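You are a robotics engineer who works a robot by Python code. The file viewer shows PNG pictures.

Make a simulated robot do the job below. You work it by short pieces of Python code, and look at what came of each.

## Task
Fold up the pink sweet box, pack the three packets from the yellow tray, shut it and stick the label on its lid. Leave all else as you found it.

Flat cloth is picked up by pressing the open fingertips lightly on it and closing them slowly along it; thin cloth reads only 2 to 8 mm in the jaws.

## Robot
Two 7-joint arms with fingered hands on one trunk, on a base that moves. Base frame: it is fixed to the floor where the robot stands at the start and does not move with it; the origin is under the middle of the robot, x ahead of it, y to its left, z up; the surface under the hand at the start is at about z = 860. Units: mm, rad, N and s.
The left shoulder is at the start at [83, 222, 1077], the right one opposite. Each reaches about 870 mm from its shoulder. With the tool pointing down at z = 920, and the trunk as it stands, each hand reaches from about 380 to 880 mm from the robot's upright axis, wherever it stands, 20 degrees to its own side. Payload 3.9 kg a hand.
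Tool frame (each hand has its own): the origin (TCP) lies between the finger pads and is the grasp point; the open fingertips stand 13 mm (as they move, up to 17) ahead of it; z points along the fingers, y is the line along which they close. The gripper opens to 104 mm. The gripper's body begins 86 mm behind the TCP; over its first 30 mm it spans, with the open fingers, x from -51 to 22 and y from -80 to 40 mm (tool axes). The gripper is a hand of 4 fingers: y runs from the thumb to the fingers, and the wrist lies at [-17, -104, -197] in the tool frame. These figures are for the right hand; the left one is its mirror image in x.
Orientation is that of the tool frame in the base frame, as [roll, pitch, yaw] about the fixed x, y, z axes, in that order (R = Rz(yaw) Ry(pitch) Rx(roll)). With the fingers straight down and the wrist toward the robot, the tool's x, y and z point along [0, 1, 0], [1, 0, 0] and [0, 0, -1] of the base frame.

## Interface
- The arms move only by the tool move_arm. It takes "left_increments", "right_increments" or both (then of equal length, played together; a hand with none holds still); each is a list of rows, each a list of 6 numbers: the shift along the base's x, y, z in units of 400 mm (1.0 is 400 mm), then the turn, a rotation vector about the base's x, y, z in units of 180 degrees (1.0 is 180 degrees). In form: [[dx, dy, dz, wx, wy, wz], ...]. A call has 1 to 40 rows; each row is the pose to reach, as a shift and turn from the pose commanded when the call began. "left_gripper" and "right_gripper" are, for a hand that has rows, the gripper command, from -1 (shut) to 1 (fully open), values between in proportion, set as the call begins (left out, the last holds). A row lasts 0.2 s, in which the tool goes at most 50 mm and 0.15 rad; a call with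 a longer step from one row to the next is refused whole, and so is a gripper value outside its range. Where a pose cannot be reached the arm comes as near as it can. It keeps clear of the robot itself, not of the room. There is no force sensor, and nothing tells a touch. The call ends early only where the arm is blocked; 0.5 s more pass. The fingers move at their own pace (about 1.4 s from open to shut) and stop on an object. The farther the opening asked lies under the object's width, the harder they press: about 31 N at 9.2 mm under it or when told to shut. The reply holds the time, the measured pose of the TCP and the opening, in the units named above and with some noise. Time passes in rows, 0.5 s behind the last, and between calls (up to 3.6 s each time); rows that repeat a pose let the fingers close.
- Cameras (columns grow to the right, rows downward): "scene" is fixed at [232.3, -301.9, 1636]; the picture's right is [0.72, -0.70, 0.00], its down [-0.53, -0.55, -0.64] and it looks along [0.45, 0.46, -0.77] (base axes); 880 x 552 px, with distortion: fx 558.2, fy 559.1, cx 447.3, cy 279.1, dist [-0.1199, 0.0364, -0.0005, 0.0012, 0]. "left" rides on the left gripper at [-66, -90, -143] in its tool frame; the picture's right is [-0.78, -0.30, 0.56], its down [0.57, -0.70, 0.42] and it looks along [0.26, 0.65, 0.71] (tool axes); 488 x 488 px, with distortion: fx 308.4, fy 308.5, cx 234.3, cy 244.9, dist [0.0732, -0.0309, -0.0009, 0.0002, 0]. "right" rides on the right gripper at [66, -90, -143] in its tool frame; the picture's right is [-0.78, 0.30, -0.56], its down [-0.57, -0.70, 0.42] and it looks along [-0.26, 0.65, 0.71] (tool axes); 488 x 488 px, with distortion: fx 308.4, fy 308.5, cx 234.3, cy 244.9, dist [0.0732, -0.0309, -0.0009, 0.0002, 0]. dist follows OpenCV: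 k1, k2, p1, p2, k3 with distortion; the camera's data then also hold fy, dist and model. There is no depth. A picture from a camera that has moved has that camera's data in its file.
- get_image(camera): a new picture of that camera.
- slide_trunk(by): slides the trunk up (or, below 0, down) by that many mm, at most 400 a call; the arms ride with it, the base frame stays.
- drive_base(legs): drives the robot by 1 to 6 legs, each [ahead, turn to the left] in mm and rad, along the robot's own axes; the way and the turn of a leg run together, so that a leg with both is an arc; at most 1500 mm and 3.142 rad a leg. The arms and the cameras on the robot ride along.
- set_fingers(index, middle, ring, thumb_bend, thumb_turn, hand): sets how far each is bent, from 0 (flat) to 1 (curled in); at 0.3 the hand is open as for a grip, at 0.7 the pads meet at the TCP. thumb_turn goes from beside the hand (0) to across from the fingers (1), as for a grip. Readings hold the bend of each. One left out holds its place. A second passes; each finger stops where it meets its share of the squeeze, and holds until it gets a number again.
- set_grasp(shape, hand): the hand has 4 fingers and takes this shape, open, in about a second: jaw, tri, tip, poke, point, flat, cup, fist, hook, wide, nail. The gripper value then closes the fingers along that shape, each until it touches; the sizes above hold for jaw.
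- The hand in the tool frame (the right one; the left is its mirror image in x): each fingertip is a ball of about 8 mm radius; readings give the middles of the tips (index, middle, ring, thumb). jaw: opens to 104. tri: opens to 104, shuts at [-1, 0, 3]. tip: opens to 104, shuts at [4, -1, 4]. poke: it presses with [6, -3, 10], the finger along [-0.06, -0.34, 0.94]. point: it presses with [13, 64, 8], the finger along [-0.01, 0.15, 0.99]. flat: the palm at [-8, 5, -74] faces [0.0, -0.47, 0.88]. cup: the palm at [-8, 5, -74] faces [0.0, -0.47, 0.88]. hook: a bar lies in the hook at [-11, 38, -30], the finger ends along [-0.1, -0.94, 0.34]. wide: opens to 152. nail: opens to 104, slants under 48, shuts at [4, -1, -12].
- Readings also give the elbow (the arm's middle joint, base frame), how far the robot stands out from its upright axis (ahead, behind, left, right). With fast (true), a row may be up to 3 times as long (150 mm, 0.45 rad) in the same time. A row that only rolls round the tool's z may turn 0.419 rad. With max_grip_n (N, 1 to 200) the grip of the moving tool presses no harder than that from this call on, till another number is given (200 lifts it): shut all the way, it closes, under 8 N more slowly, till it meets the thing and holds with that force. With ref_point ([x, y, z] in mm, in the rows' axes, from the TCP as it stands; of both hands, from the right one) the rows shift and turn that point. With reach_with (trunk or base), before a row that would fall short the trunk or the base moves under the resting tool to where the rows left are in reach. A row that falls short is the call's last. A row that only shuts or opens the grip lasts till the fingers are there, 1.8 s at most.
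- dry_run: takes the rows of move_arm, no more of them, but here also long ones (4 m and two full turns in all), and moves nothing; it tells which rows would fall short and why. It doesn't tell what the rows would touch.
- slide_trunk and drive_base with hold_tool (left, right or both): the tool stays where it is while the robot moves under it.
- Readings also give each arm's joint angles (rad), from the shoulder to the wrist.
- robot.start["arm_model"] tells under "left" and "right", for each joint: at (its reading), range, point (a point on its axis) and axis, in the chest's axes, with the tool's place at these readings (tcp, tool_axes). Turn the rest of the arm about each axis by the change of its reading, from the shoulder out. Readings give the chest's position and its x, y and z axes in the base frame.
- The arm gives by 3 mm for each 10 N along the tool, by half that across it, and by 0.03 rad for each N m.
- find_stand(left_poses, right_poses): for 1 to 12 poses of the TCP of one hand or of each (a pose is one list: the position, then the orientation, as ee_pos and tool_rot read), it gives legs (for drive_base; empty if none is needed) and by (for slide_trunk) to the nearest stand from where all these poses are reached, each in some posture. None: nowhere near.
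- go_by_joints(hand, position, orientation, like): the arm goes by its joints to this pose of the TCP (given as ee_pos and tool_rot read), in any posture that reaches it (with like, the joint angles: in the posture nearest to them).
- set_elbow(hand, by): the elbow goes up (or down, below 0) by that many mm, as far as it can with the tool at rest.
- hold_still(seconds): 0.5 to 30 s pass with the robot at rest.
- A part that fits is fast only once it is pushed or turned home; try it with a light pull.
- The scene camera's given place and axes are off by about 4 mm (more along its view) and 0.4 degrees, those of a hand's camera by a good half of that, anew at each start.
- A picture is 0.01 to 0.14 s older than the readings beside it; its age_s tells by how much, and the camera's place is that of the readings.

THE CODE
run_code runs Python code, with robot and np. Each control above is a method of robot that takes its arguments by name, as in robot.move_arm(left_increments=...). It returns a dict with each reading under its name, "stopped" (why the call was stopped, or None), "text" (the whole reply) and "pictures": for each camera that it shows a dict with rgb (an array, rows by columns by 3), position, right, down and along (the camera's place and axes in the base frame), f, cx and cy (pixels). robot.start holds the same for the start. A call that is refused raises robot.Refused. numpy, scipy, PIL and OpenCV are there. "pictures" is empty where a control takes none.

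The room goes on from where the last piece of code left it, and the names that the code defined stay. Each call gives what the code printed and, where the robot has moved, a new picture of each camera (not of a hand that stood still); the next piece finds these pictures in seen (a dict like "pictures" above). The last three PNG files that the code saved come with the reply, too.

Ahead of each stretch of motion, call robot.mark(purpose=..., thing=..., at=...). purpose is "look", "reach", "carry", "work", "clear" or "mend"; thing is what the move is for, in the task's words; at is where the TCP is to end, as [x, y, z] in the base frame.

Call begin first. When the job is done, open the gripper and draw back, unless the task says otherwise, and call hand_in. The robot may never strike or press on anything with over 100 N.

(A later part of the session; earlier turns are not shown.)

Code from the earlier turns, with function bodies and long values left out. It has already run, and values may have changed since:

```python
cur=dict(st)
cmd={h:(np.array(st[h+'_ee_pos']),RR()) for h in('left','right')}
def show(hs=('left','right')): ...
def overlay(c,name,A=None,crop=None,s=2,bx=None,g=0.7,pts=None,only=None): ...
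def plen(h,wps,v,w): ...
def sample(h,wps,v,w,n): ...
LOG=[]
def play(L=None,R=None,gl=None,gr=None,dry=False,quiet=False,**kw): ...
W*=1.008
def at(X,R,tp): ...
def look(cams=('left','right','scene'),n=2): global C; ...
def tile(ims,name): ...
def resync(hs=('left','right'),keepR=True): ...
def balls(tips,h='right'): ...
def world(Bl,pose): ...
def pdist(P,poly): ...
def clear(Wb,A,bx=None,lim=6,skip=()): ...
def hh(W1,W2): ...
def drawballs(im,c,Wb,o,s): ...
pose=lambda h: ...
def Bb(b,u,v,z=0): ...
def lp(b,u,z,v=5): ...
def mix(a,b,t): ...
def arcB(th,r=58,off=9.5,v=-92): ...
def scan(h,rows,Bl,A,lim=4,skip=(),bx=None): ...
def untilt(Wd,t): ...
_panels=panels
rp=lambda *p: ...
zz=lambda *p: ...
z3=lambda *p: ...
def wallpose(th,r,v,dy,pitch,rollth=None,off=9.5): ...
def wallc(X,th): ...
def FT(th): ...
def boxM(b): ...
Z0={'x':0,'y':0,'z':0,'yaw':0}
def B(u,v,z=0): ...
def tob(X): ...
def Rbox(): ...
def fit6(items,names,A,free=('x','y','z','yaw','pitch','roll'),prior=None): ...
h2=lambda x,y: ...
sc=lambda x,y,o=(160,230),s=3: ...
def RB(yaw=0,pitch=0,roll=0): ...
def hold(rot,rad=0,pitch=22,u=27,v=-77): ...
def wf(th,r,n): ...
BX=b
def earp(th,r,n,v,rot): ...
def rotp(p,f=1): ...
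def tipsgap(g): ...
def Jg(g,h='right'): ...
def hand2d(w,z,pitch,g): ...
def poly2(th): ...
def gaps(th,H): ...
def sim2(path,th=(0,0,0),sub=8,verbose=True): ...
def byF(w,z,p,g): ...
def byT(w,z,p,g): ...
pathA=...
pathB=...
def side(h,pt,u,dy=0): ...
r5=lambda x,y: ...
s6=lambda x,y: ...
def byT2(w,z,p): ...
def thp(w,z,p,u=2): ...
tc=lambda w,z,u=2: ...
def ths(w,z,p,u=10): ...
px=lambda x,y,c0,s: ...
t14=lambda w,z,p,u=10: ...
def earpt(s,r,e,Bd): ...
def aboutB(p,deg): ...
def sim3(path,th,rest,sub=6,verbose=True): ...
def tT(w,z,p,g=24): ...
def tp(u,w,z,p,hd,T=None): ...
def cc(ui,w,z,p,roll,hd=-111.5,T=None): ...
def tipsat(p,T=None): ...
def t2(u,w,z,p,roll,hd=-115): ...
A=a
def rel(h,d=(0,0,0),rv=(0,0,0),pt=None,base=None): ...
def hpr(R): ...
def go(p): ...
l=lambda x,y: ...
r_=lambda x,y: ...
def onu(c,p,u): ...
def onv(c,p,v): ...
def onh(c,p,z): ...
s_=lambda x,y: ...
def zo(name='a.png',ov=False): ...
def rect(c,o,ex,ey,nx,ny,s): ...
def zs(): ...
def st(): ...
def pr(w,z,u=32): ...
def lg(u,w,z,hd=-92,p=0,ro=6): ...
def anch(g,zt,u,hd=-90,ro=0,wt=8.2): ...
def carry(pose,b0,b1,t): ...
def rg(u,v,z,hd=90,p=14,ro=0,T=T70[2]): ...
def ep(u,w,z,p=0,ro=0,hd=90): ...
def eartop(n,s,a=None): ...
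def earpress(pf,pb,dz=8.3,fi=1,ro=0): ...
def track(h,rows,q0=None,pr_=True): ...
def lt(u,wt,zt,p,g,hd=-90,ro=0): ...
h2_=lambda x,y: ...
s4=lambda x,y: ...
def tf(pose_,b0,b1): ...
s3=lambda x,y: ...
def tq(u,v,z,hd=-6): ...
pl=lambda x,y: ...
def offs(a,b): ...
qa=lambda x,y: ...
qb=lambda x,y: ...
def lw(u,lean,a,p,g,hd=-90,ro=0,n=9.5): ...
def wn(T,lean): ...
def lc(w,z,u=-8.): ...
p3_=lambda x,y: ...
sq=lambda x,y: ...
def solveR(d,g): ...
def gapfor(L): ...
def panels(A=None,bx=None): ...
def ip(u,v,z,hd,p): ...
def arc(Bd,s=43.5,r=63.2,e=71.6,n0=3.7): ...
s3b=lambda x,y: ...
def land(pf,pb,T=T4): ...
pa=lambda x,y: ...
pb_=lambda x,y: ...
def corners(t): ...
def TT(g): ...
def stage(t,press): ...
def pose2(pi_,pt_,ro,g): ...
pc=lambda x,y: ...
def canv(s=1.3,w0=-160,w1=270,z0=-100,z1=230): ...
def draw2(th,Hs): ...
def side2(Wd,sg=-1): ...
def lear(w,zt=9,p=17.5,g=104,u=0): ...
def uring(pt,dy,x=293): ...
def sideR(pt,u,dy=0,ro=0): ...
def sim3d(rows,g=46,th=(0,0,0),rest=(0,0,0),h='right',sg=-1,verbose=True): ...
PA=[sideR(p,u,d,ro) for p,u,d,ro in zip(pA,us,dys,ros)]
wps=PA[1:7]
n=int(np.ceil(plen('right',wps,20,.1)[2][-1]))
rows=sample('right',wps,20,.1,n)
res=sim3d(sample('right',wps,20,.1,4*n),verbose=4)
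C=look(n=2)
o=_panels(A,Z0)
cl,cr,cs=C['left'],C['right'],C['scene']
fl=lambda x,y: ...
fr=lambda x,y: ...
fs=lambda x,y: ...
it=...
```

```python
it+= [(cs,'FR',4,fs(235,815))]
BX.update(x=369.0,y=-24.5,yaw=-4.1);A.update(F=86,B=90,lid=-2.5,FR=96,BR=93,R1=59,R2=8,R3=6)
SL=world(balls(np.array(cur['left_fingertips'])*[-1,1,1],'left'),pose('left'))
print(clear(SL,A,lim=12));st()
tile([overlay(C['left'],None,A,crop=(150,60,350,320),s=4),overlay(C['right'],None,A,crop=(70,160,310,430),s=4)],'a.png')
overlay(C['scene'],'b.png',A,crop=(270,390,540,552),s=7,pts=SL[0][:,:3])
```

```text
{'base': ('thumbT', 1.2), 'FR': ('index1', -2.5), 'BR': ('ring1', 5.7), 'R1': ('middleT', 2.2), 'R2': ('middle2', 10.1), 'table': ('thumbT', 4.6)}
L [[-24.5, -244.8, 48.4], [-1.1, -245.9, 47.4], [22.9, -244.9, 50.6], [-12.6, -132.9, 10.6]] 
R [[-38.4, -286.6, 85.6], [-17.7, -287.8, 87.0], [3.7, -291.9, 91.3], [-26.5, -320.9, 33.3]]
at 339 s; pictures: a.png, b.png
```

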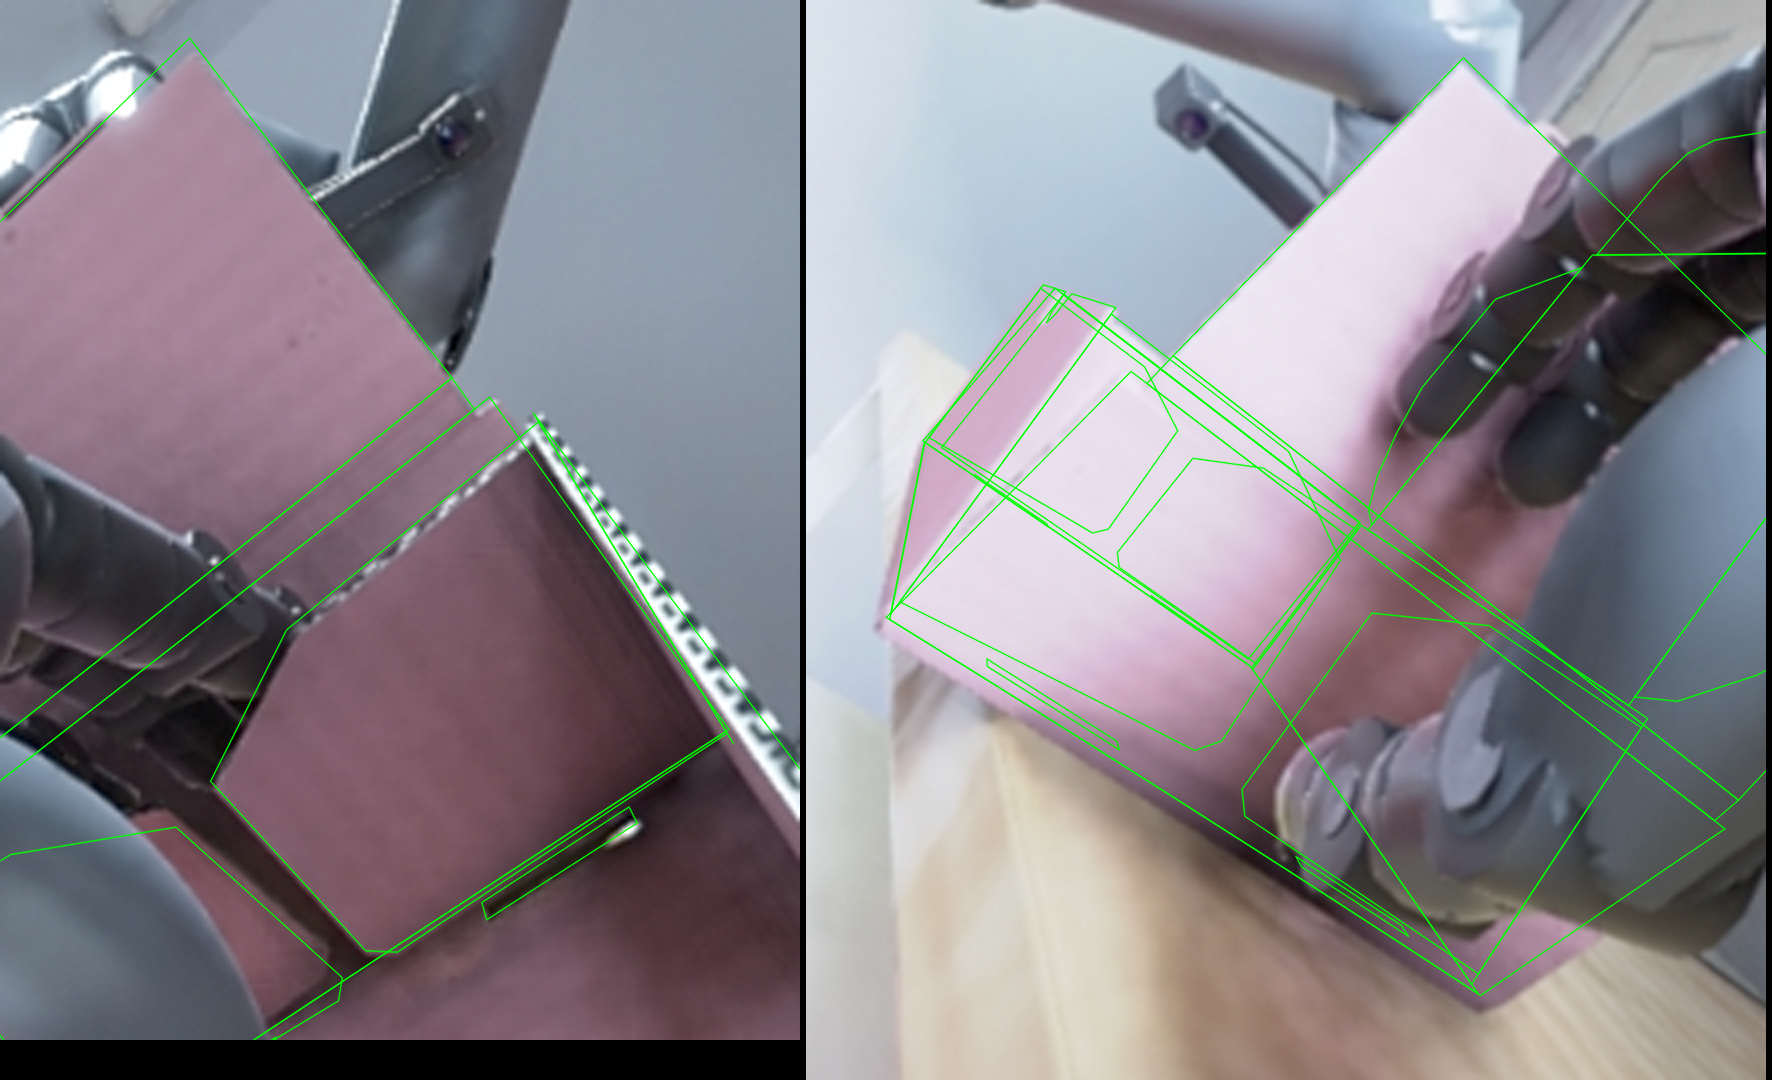

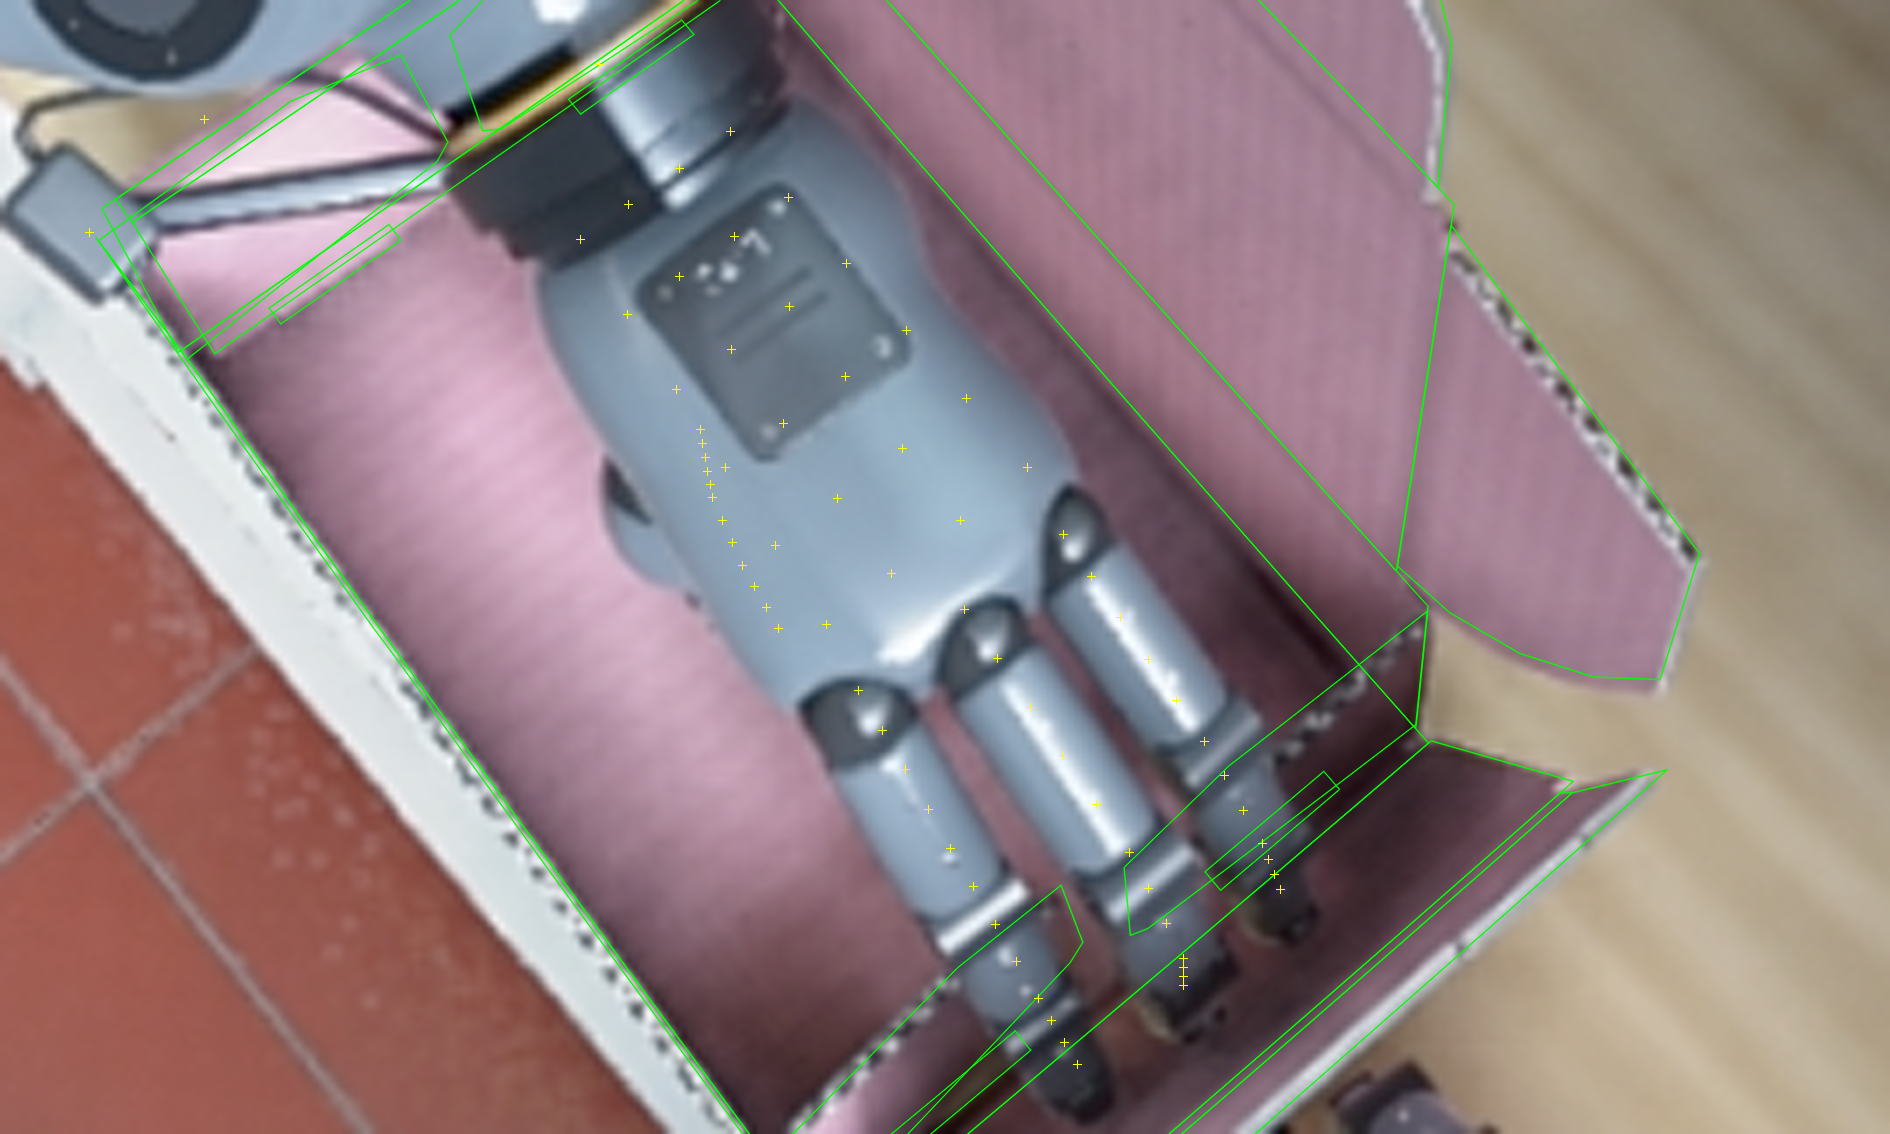

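```python
def lanch(w,z,p=-8,g=80,u=0):
    T=tipsgap(g)*[-1,1,1];return at(B(u,W+w,z),RB(-90,p),T[1])
l0=cmd['left'];la=(l0[0]+[0,2,22],l0[1]);lb=lear(-2,62,19);lc=lear(-85,92,11);ld=lanch(-80,96,0,90);le=lanch(-50,60,-6);lf=lanch(-46,16);lgg=lanch(-46,4.5)
rows=[la];sv=cmd['left'];cmd['left']=la;wps=[lb,lc,ld,le,lf];n=int(np.ceil(plen('left',wps,44,.13)[2][-1]));rows+=sample('left',wps,44,.13,n)+[lgg];cmd['left']=sv
print(len(rows))
for g in (104,80): print(g);scan('left',sample('left',rows,10,.05,40),Jg(g,'left'),A,lim=7,skip=('base',))
print(hh(world(Jg(80,'left'),lgg),world(Jg(46),side('right',pathB[-1],-5))))
play(L=rows,dry=True)
```

```text
9
104
left 0 {'FR': ('index1', 0.4), 'R1': ('indexT', 3.9), 'table': ('thumbT', 5.9)}
left 1 {'FR': ('index2', 5.3)}
left 38 {'table': ('indexT', 6.7)}
left 39 {'table': ('indexT', -0.7)}
80
left 0 {'FR': ('index1', -3.9), 'BR': ('ring2', 1.9)}
left 1 {'FR': ('index2', -0.7), 'BR': ('ringT', 1.9)}
left 2 {'FR': ('index2', 2.2), 'BR': ('ringT', 2.2)}
left 3 {'FR': ('indexT', 2.5), 'BR': ('ringT', 3.1)}
left 4 {'FR': ('indexT', 3.5), 'BR': ('ringT', 6.9)}
left 38 {'table': ('indexT', 6.0)}
left 39 {'table': ('indexT', -1.4)}
('middle1', 'middle1', 80.2)
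every row is in reach
at 341 s; pictures: scene
```

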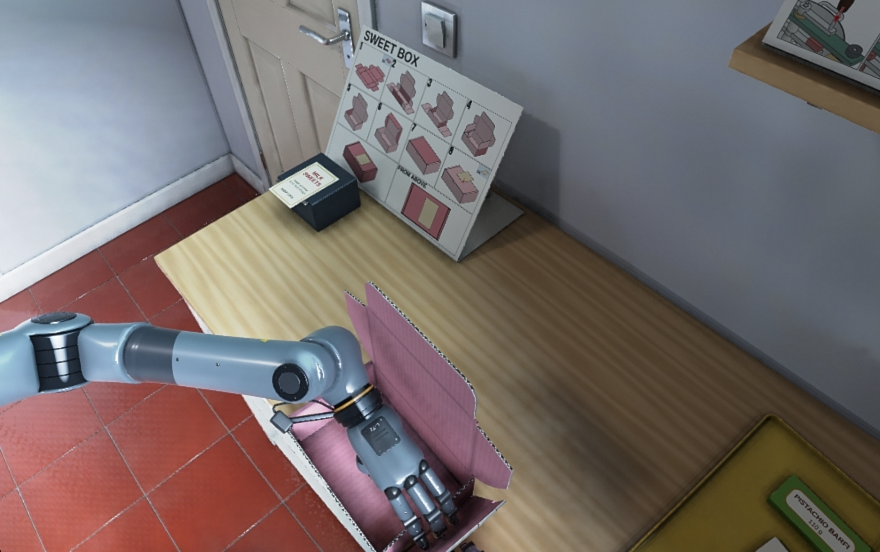

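```python
la=(l0[0]+[0,1,24],l0[1]);lb=lear(6,56,20);lc=lear(-85,92,11);ld=lanch(-80,96,0,104);le=lanch(-50,60,-5,104);lf=lanch(-46,16,-6,104);lgg=lanch(-46,4.5,-6,104)
rows=[la];sv=cmd['left'];cmd['left']=la;wps=[lb,lc,ld,le,lf];n=int(np.ceil(plen('left',wps,44,.13)[2][-1]));rows+=sample('left',wps,44,.13,n)+[lgg];cmd['left']=sv
scan('left',sample('left',rows,10,.05,40),Jg(104,'left'),A,lim=7,skip=('base',))
robot.mark(purpose='reach',thing='floor of the sweet box',at=[float(x) for x in lgg[0]])
play(L=rows);st()
C=look(n=3)
A.update(FR=82,BR=84)
tile([overlay(C['left'],None,A,s=2),overlay(C['right'],None,A,s=2)],'a.png');overlay(C['scene'],'b.png',A,crop=(270,320,560,552),s=5)
```

```text
left 0 {'FR': ('index1', 0.8), 'R1': ('indexT', 3.8), 'table': ('thumbT', 6.2)}
left 1 {'FR': ('index1', 6.1)}
left 38 {'table': ('indexT', 6.3)}
left 39 {'table': ('indexT', -1.4)}
!!! stopped stopped in row 9 (left hand): the arm was blocked; the commanded pose is now the measured one
t 344.5 stopped stopped in row 9 (left hand): the arm was blocked; the commanded pose is now the measured one chest [-181.4, -0.5, 1221.0]
left [373.7, 97.4, 924.0] err [ 6.5 -6.8 47.4] [ 0.108 -0.026  0.021] gap 100.8 jaw q [0.92, 0.85, -0.9, 1.75, 1.49, -1.31, -0.68]
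    tips [[-11.3, 56.1, 3.6], [10.6, 57.2, 3.7], [35.1, 58.0, 0.5], [-0.7, -55.0, 2.6]] bend [0.32, 0.32, 0.32, 0.3, 0.97]
    base [[359.9, 44.0, 908.3], [381.7, 41.8, 908.4], [406.0, 39.1, 911.8], [375.6, 151.7, 933.2]]
right [323.7, -216.1, 925.7] err [-3.8 -0.8  3.2] [ 0.001 -0.002 -0.009] gap 45.5 jaw q [0.32, 1.04, -0.81, 1.27, -0.14, 1.33, 0.91]
    tips [[10.5, 31.0, 3.9], [-11.4, 30.1, 3.9], [-32.2, 32.3, 0.6], [-0.3, -31.7, 3.5]] bend [0.52, 0.53, 0.52, 0.53, 1.0]
    base [[314.5, -194.8, 949.1], [336.1, -198.5, 949.9], [356.1, -203.2, 955.0], [324.0, -230.1, 897.0]]
Traceback (most recent call last):
  File "code327", line 5, in <module>
    play(L=rows);st()
    ~~~~^^^^^^^^
  File "code13", line 30, in play
    print('!!! stopped',r['stopped']); show(); upd(r,[h for h,x in(('left',L),('right',R)) if x is not None]); raise RuntimeError('stopped')
                                                                                                               ^^^^^^^^^^^^^^^^^^^^^^^^^^^^^
RuntimeError: stopped
at 344 s; pictures: scene, right, left
```

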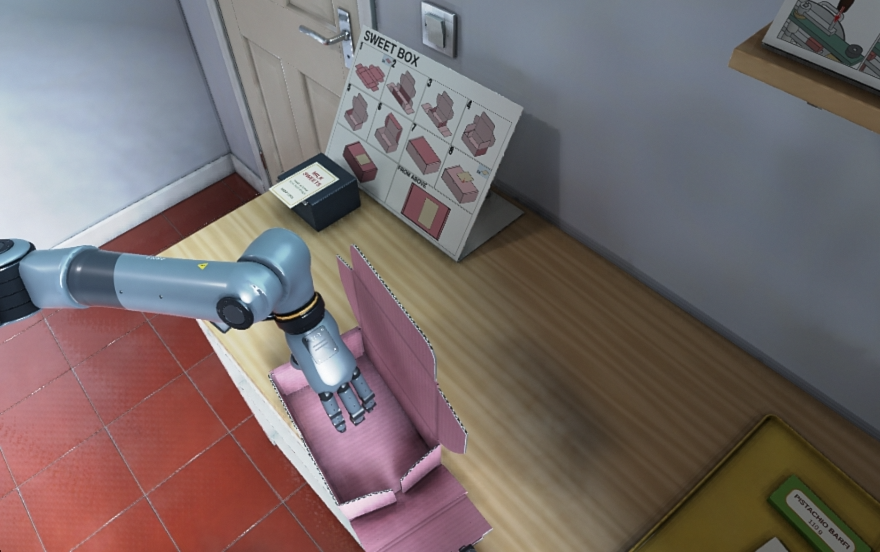

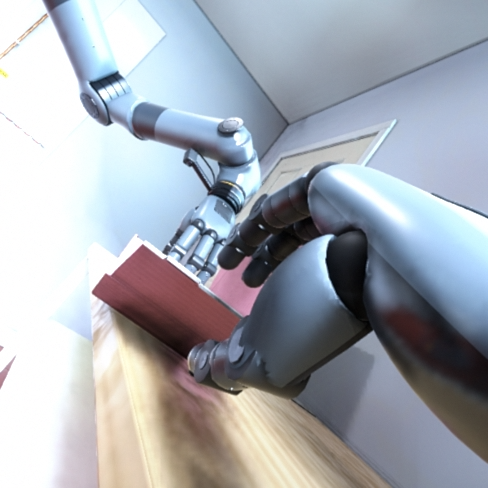

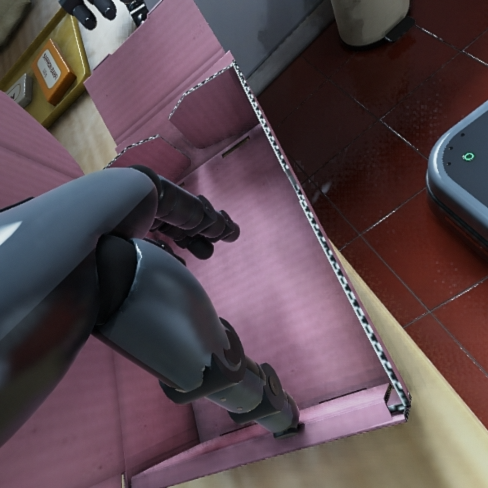

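```python
resync(('left',))
C=look(n=3)
tile([overlay(C['left'],None,None,s=2),overlay(C['right'],None,None,s=2)],'a.png');overlay(C['scene'],'b.png',None,crop=(250,230,520,552),s=4)
print(LOG[-1]['text'])
```

```text
resync left [372.9  95.3 915.3] [373.7, 97.4, 924.0]
t: 344.5
left_ee_pos: [373.7, 97.4, 924.0]
left_tool_rot: [-2.927, -0.019, -0.052]
left_finger_gap: 100.8
left_shape: jaw
left_bend: [0.32, 0.32, 0.32, 0.3, 0.97]
left_fingertips: [[-11.3, 56.1, 3.6], [10.6, 57.2, 3.7], [35.1, 58.0, 0.5], [-0.7, -55.0, 2.6]]
left_joint angles: [0.916, 0.85, -0.904, 1.754, 1.487, -1.314, -0.682]
left_elbow: [124.7, 389.4, 1132.0]
right_ee_pos: [323.7, -216.1, 925.7]
right_tool_rot: [2.128, 0.072, 2.993]
right_finger_gap: 45.5
right_shape: jaw
right_bend: [0.52, 0.53, 0.52, 0.53, 1.0]
right_fingertips: [[10.5, 31.0, 3.9], [-11.4, 30.1, 3.9], [-32.2, 32.3, 0.6], [-0.3, -31.7, 3.5]]
right_joint angles: [0.323, 1.04, -0.813, 1.267, -0.14, 1.333, 0.913]
right_elbow: [-8.8, -455.6, 1073.5]
left joints allow a turn about the tool's z of: [2.618, -2.269]
trunk travel left (down, up): [-676.0, 264.0]
robot x, y, heading: [-174.2, 2.0, 0.001]
stands out: [613.0, 235.0, 463.0, 529.0]
chest position: [-181.4, -0.5, 1221.0]
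chest axes: [[1.0, -0.0002, 0.0033], [0.0002, 1.0, 0.0004], [-0.0033, -0.0004, 1.0]]
stopped in row 9 (left hand): the arm was blocked; the commanded pose is now the measured one
at 344 s; pictures: scene, a.png, b.png
```

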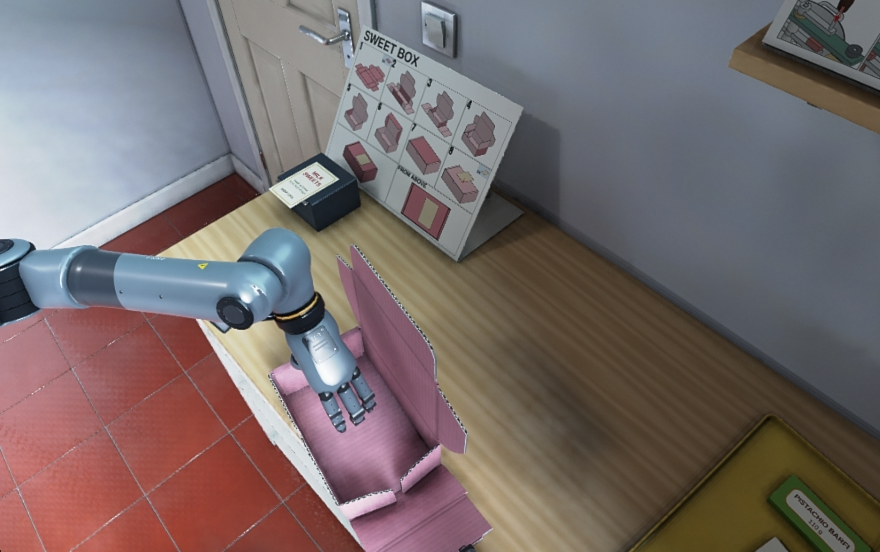

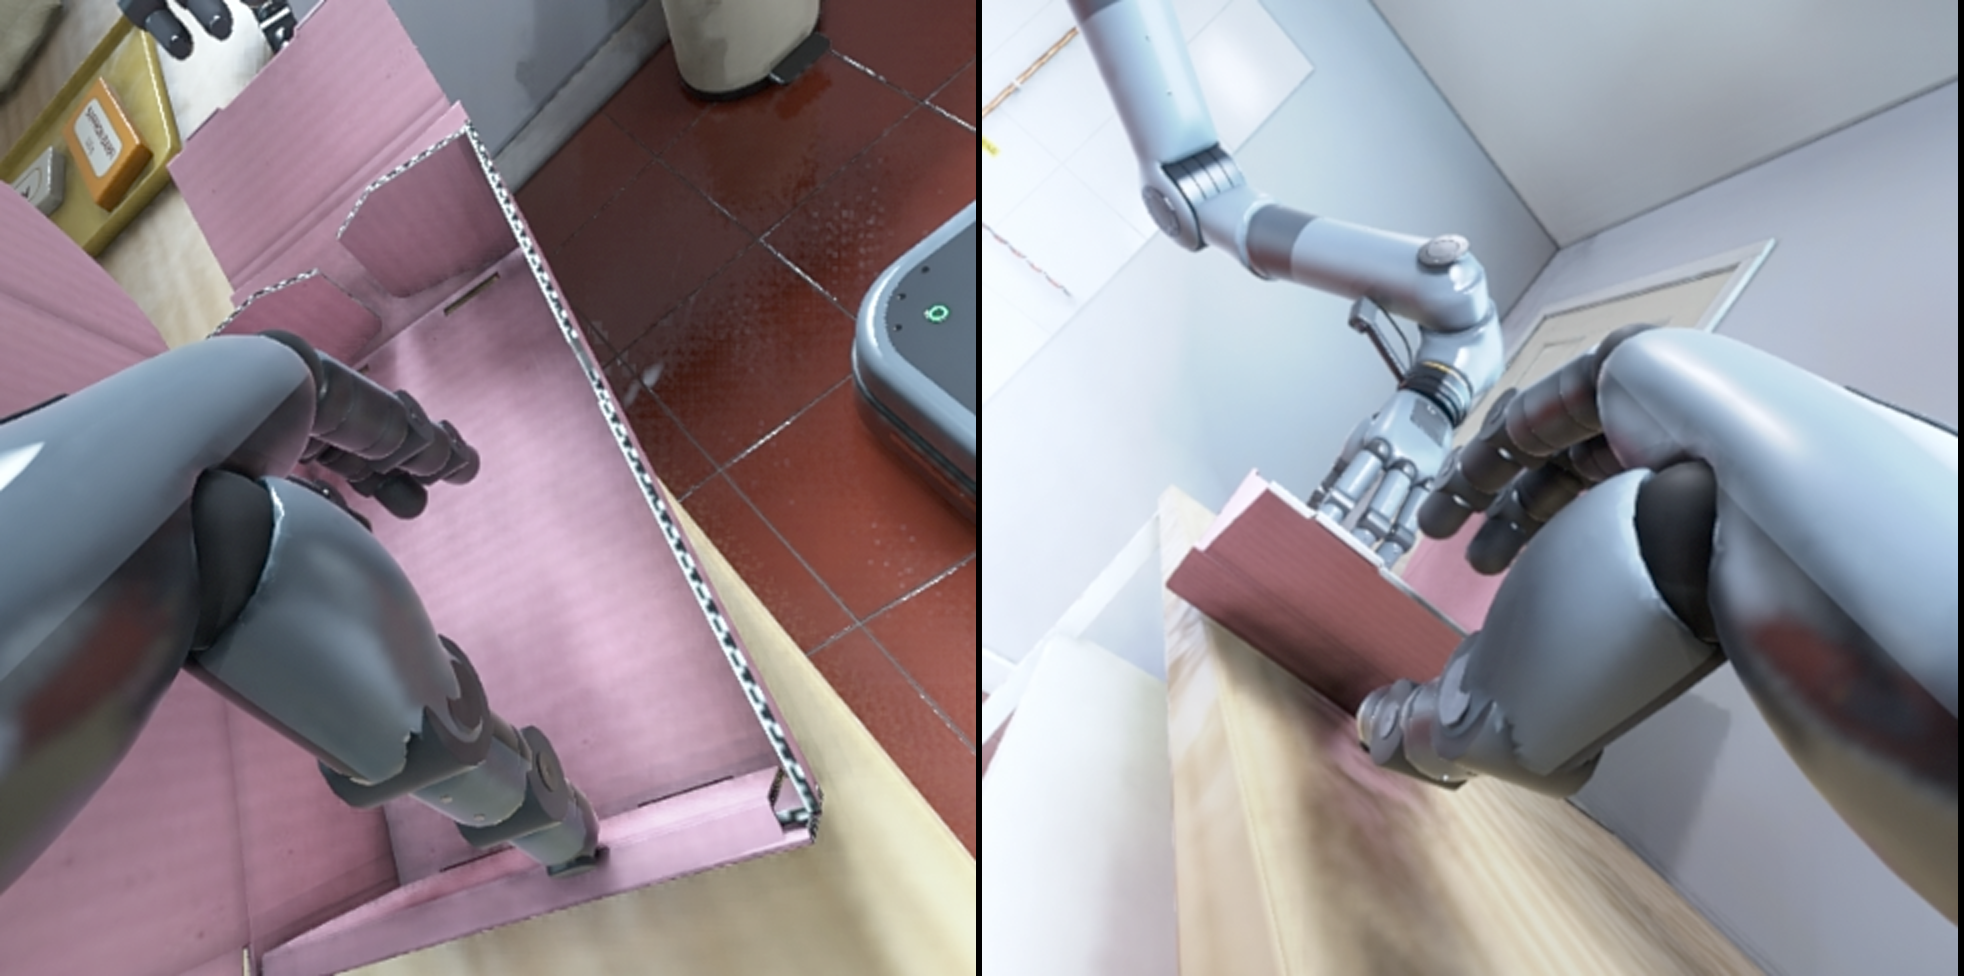

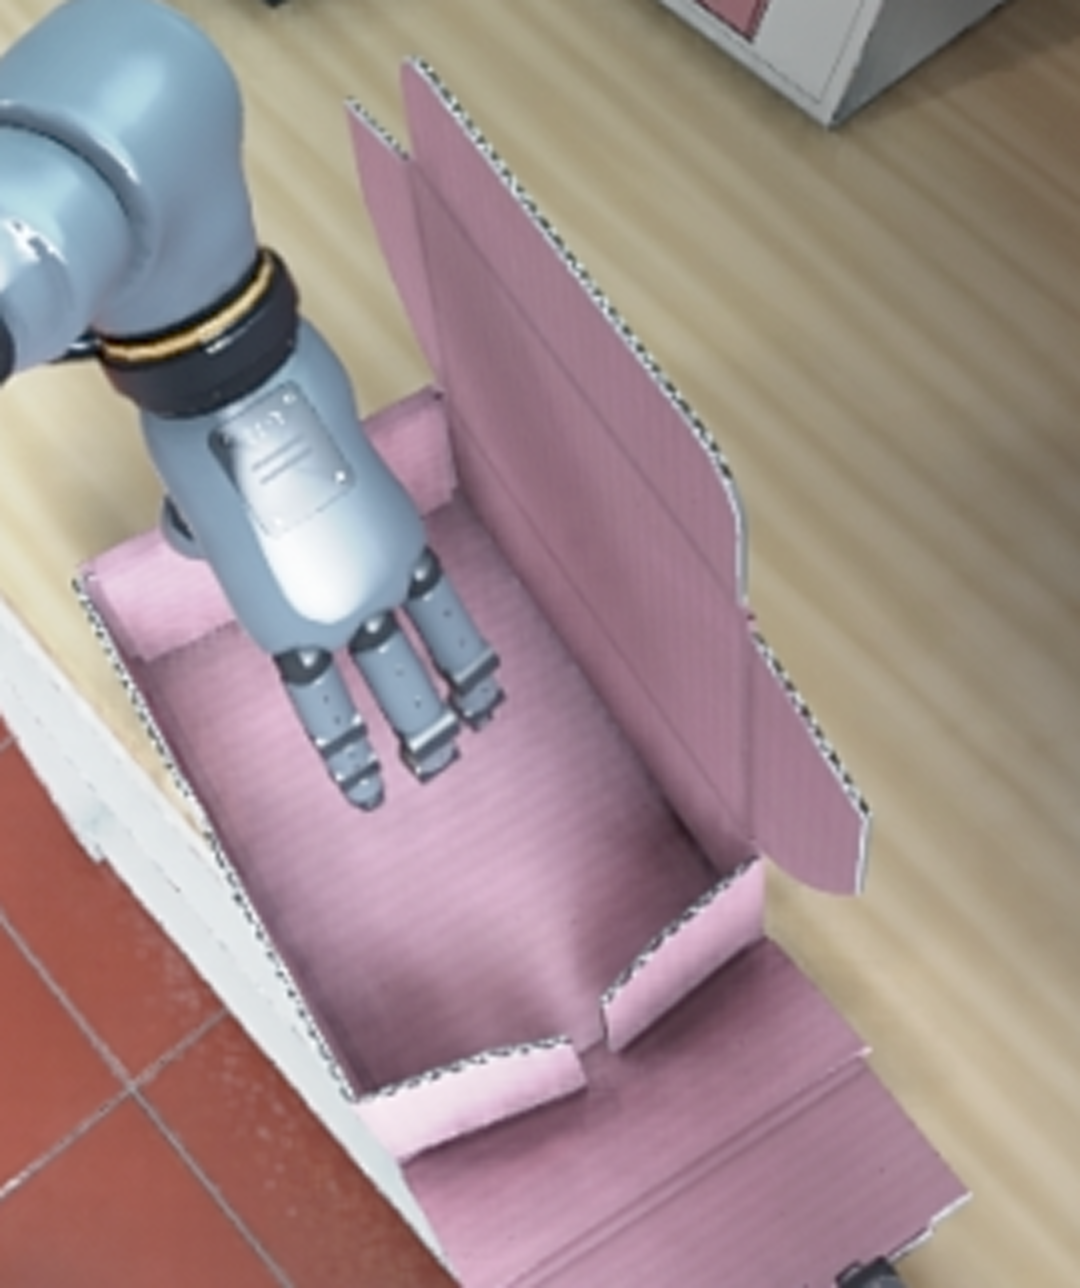

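```python
cl,cr,cs=C['left'],C['right'],C['scene']
fl=lambda x,y:px(x,y,(0,0),2);fr=lambda x,y:px(x-982,y,(0,0),2);fs=lambda x,y:px(x,y,(250,230),4)
it=[(cl,'R3',2,fl(168,165)),(cl,'R1',1,fl(460,102)),(cl,'R1',2,fl(231,300)),(cl,'F',8,fl(471,124)),(cl,'slotR-1',3,fl(499,277)),(cl,'slotR-1',0,fl(447,316)),(cl,'FR',3,fl(340,236)),(cl,'FR',4,fl(368,191)),(cl,'BR',3,fl(316,271)),
(cl,'L1',1,fl(813,842)),(cl,'F',2,fl(817,800)),
(cr,'R3',1,fr(1256,471)),(cr,'R1',1,fr(1196,547)),(cr,'R1',0,fr(1168,584)),
(cs,'B',3,fs(760,858)),(cs,'R1',3,fs(765,937)),(cs,'R1',0,fs(402,1162)),(cs,'R3',2,fs(970,1195)),(cs,'R1',2,fs(870,1048)),(cs,'DR',4,fs(862,892)),(cs,'DR',5,fs(870,817)),(cs,'F',8,fs(352,1100)),(cs,'F',2,fs(77,580)),(cs,'FR',3,fs(572,1040)),(cs,'BR',3,fs(602,1000)),(cs,'L1',2,fs(437,388))]
BX.update(x=380,y=45,yaw=-12)
a,b=fit6(it,['F','B','lid','FR','BR','R1','R2','R3','L1'],dict(A,R1=25),prior={'R2':(4,5)})
a,b=fit6(it,['F','B','lid','FR','BR','R1','R2','R3','L1'],dict(A,R1=25),free=('x','y','yaw'),prior={'R2':(4,5)})
BX.update(b);A.update(a)
tile([overlay(C['left'],None,A,s=2),overlay(C['right'],None,A,s=2)],'a.png');overlay(C['scene'],'b.png',A,crop=(250,230,520,552),s=4)
o=_panels(A,Z0)
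for k in ['FR','BR','R1','R3']: print(k,np.round(o[k],1).tolist())
st()
```

```text
{'F': 86.2, 'B': 87.4, 'lid': 0.7, 'FR': 77.0, 'BR': 82.0, 'R1': 26.4, 'R2': 4.0, 'R3': -2.3, 'L1': 88.1} {'x': 382.8, 'y': 47.6, 'z': 862.9, 'yaw': -10.6, 'pitch': -0.3, 'roll': 0.5} res [0.4 0.7 2.8 0.5 1.8 0.7 0.2 1.1 0.9 0.6 1.4 6.3 2.4 2.1 2.9 0.6 1.  0.9
 1.  1.3 1.2 0.4 0.9 0.8 0.2 2.6]
{'F': 86.1, 'B': 87.7, 'lid': 0.5, 'FR': 77.2, 'BR': 81.9, 'R1': 25.3, 'R2': 4.0, 'R3': -1.1, 'L1': 88.2} {'x': 382.5, 'y': 47.4, 'z': 862.4, 'yaw': -10.6, 'pitch': 0.0, 'roll': 0.0} res [0.3 0.2 2.9 1.3 1.3 0.3 0.7 1.1 0.9 0.6 1.  6.7 2.4 1.8 3.  0.5 1.1 1.1
 1.  2.  2.4 0.2 0.9 1.1 0.3 2.1]
FR [[-73.9, -111.6, 2.5], [-9.7, -126.2, 6.9], [-6.1, -127.1, 11.2], [-9.0, -127.1, 54.6], [-33.3, -121.8, 65.9], [-78.2, -111.6, 65.8]]
BR [[73.8, -111.6, 2.5], [8.5, -120.9, 5.2], [4.7, -121.5, 9.3], [6.5, -121.5, 52.8], [30.8, -118.1, 64.8], [76.4, -111.6, 65.9]]
R1 [[-74.4, -115.4, 0.0], [-74.4, -177.8, 29.5], [74.4, -177.8, 29.5], [74.4, -115.4, 0.0]]
R3 [[-71.2, -183.5, 32.7], [-68.7, -242.0, 64.2], [68.7, -242.0, 64.2], [71.2, -183.5, 32.7]]
L [[-21.6, -122.9, 45.9], [0.3, -121.1, 46.0], [24.7, -119.3, 49.4], [-25.9, -14.2, 70.8]] 
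R [[-22.2, -366.0, 86.7], [-0.3, -365.7, 87.5], [20.2, -366.6, 92.6], [-6.4, -398.9, 34.6]]
at 344 s; pictures: a.png, b.png
```

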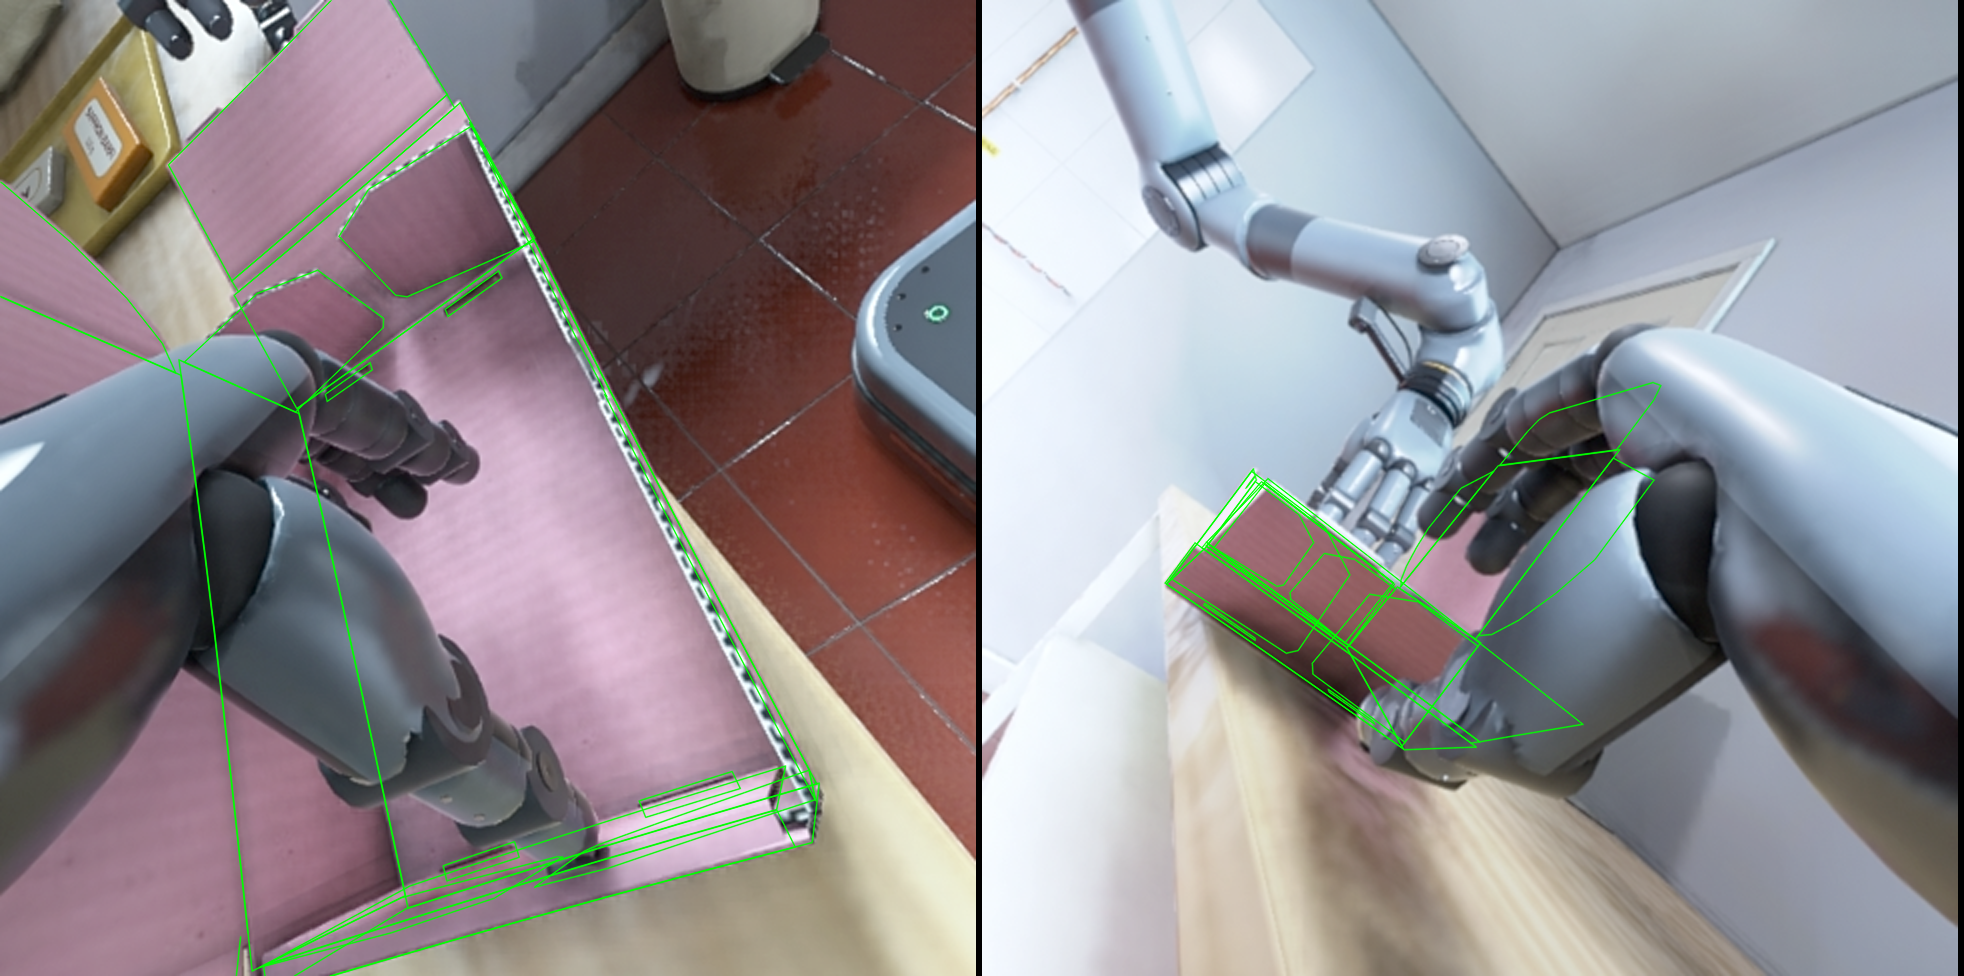

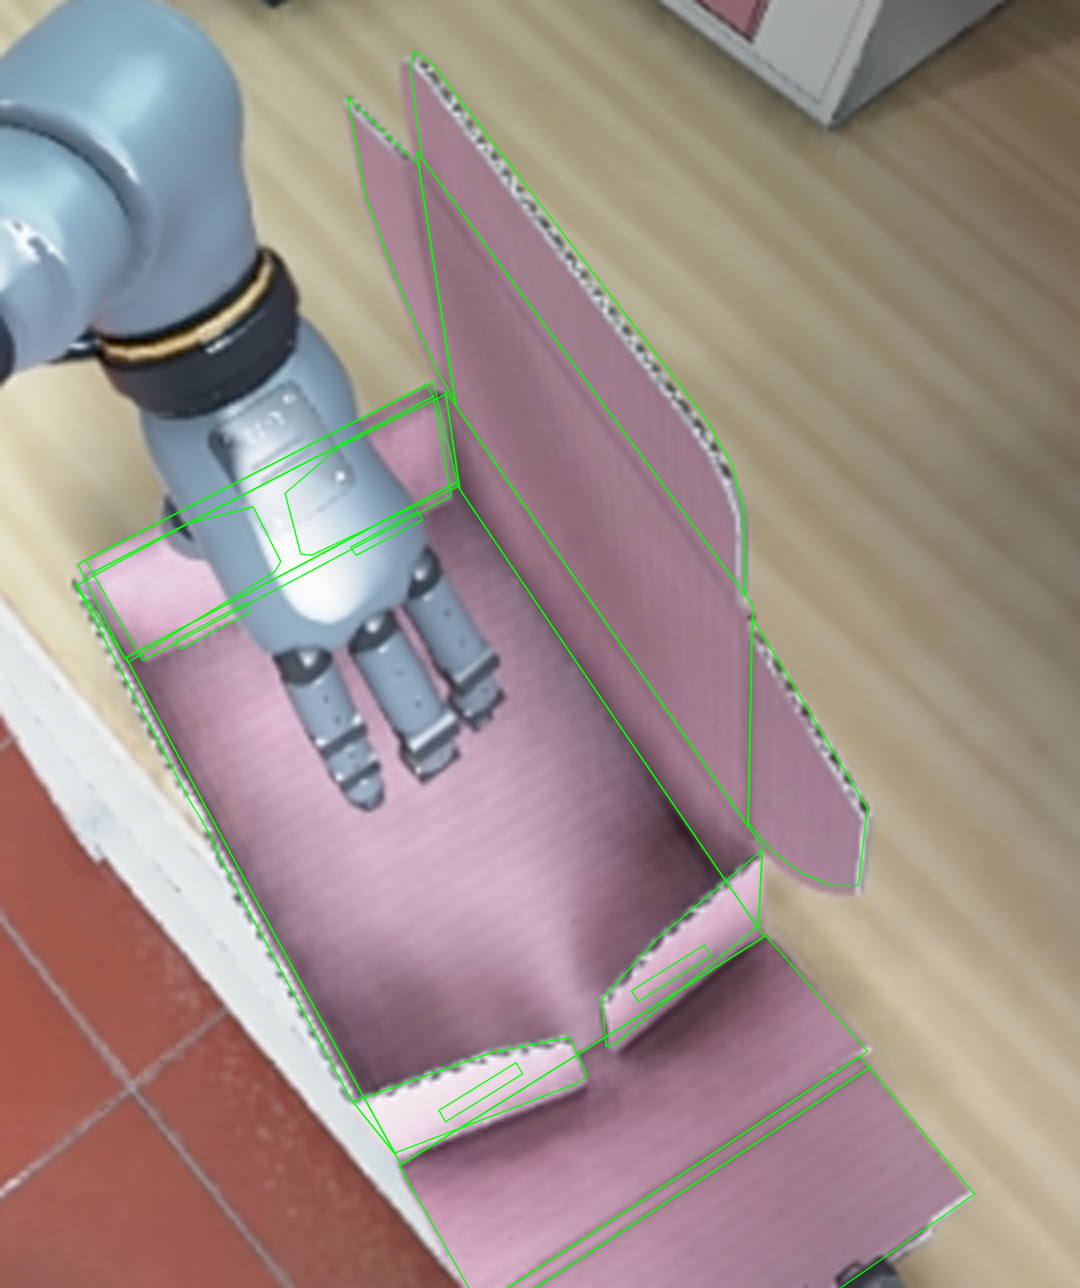

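```python
A.update(R2=3,R3=0,L2=90,L3=90)
print(tob(cmd['left'][0]),hpr(cmd['left'][1]),hpr(pose('left')[1]));print(tob(cmd['right'][0])+[0,W,0],hpr(cmd['right'][1]))
l0=cmd['left'];la=(l0[0]+[0,0,26],l0[1]);lb=lanch(-80,72,-8,104);le=lanch(-50,50,-6,104);lf=lanch(-46,16,-6,104);lgg=lanch(-46,3,-6,104)
pA=[(178,42,56,46),(166,0,56,46),(140,-18,56,46),(130,3,56,46)]+list(pathA[4:])
us=[-36,-46,-48,-48,-45,-34,-20,-9,-5,-5,-5];dys=[6,8,8,8,7,5,3,1,0,0,0]
PA=[sideR(p,u,d,0) for p,u,d in zip(pA,us,dys)]
rowsL=[la];sv=cmd['left'];cmd['left']=la;rowsL+=sample('left',[lb,le,lf],40,.13,4)+[lgg];cmd['left']=sv
scan('left',sample('left',rowsL,10,.05,30),Jg(104,'left'),A,lim=7,skip=('base',))
rowsR=sample('right',PA[:3],30,.1,6);scan('right',sample('right',rowsR,10,.05,30),Jg(46),A,lim=7)
sv=cmd['right'];cmd['right']=PA[2];res=sim3d(sample('right',PA[3:],10,.1,40),th=(25,3,0),rest=(12,0,0),verbose=3);cmd['right']=sv
play(L=rowsL,R=rowsR+PA[3:],dry=True)
```

```text
[[-18.3  45.2  52.9]] (np.float64(-82.37486694255529), np.float64(-12.295253365208044), np.float64(1.0886198107485587)) (np.float64(-82.37486694255529), np.float64(-12.295253365208044), np.float64(1.0886198107485587))
[[  -5.7   -152.984   60.1  ]] (np.float64(92.604513592125), np.float64(58.00000000000001), np.float64(-3.999999999999993))
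left 0 {'FL': ('thumbT', 2.1), 'L1': ('thumbT', 4.7), 'L2': ('thumbT', -1.8), 'L3': ('thumbT', -1.8)}
left 1 {'FL': ('thumbT', 5.2), 'L1': ('thumbT', 6.0), 'L2': ('thumbT', 0.3), 'L3': ('thumbT', 0.3)}
left 2 {'L2': ('thumbT', 4.3), 'L3': ('thumbT', 4.3)}
left 28 {'table': ('indexT', 2.4)}
left 29 {'table': ('indexT', -2.9)}
right 26 {'table': ('middleT', 6.8)}
right 27 {'table': ('middleT', 4.6)}
right 28 {'table': ('middleT', 2.5)}
right 29 {'table': ('middleT', 0.4)}
0 [[ -48. -253.  -14.]] [19.  4.  4.] {'middle1': (0.07, 0)} table middleT 4.2
3 [[ -48. -247.   -1.]] [23.  6.  6.] {'middle1': (0.11, 0)} table middleT 16.7
6 [[ -47. -239.   11.]] [27.  8.  7.] {'middle1': (0.14, 0)} table thumbT 14.2
9 [[ -46. -231.   23.]] [33.  8.  7.] {'middle2': (0.23, 0)} table thumbT 11.1
12 [[ -42. -221.   32.]] [38. 11.  9.] {'middle2': (0.3, 0)} table thumbT 6.8
15 [[ -37. -211.   41.]] [44. 13. 11.] {'middle2': (0.37, 0)} table thumbT 8.0
18 [[ -31. -200.   49.]] [49. 15. 13.] {'middle2': (0.44, 0)} table thumbT 14.3
21 [[ -24. -190.   56.]] [56. 14. 11.] {'indexT': (0.42, 0), 'middle2': (0.19, 0)} table thumbT 20.8
24 [[ -18. -178.   62.]] [64. 14. 11.] {'indexT': (0.75, 0)} table thumbT 26.5
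27 [[ -11. -166.   66.]] [70. 17. 12.] {'indexT': (0.87, 0)} table thumbT 30.9
30 [[  -7. -153.   69.]] [78. 19. 14.] {'indexT': (0.65, 0), 'middleT': (0.36, 0)} table thumbT 33.4
33 [[  -5. -139.   70.]] [85. 22. 16.] {'indexT': (0.59, 0), 'middleT': (0.59, 0)} table thumbT 34.8
36 [[  -5. -125.   71.]] [85. 35. 28.] {'indexT': (0.74, 0), 'middleT': (0.74, 0)} table thumbT 35.9
39 [[  -5. -110.   71.]] [88. 39. 33.] {'indexT': (0.65, 0), 'middleT': (0.65, 0), 'thumbT': (0.42, 0)} table thumbT 37.0
every row is in reach
at 344 s; pictures: scene
```

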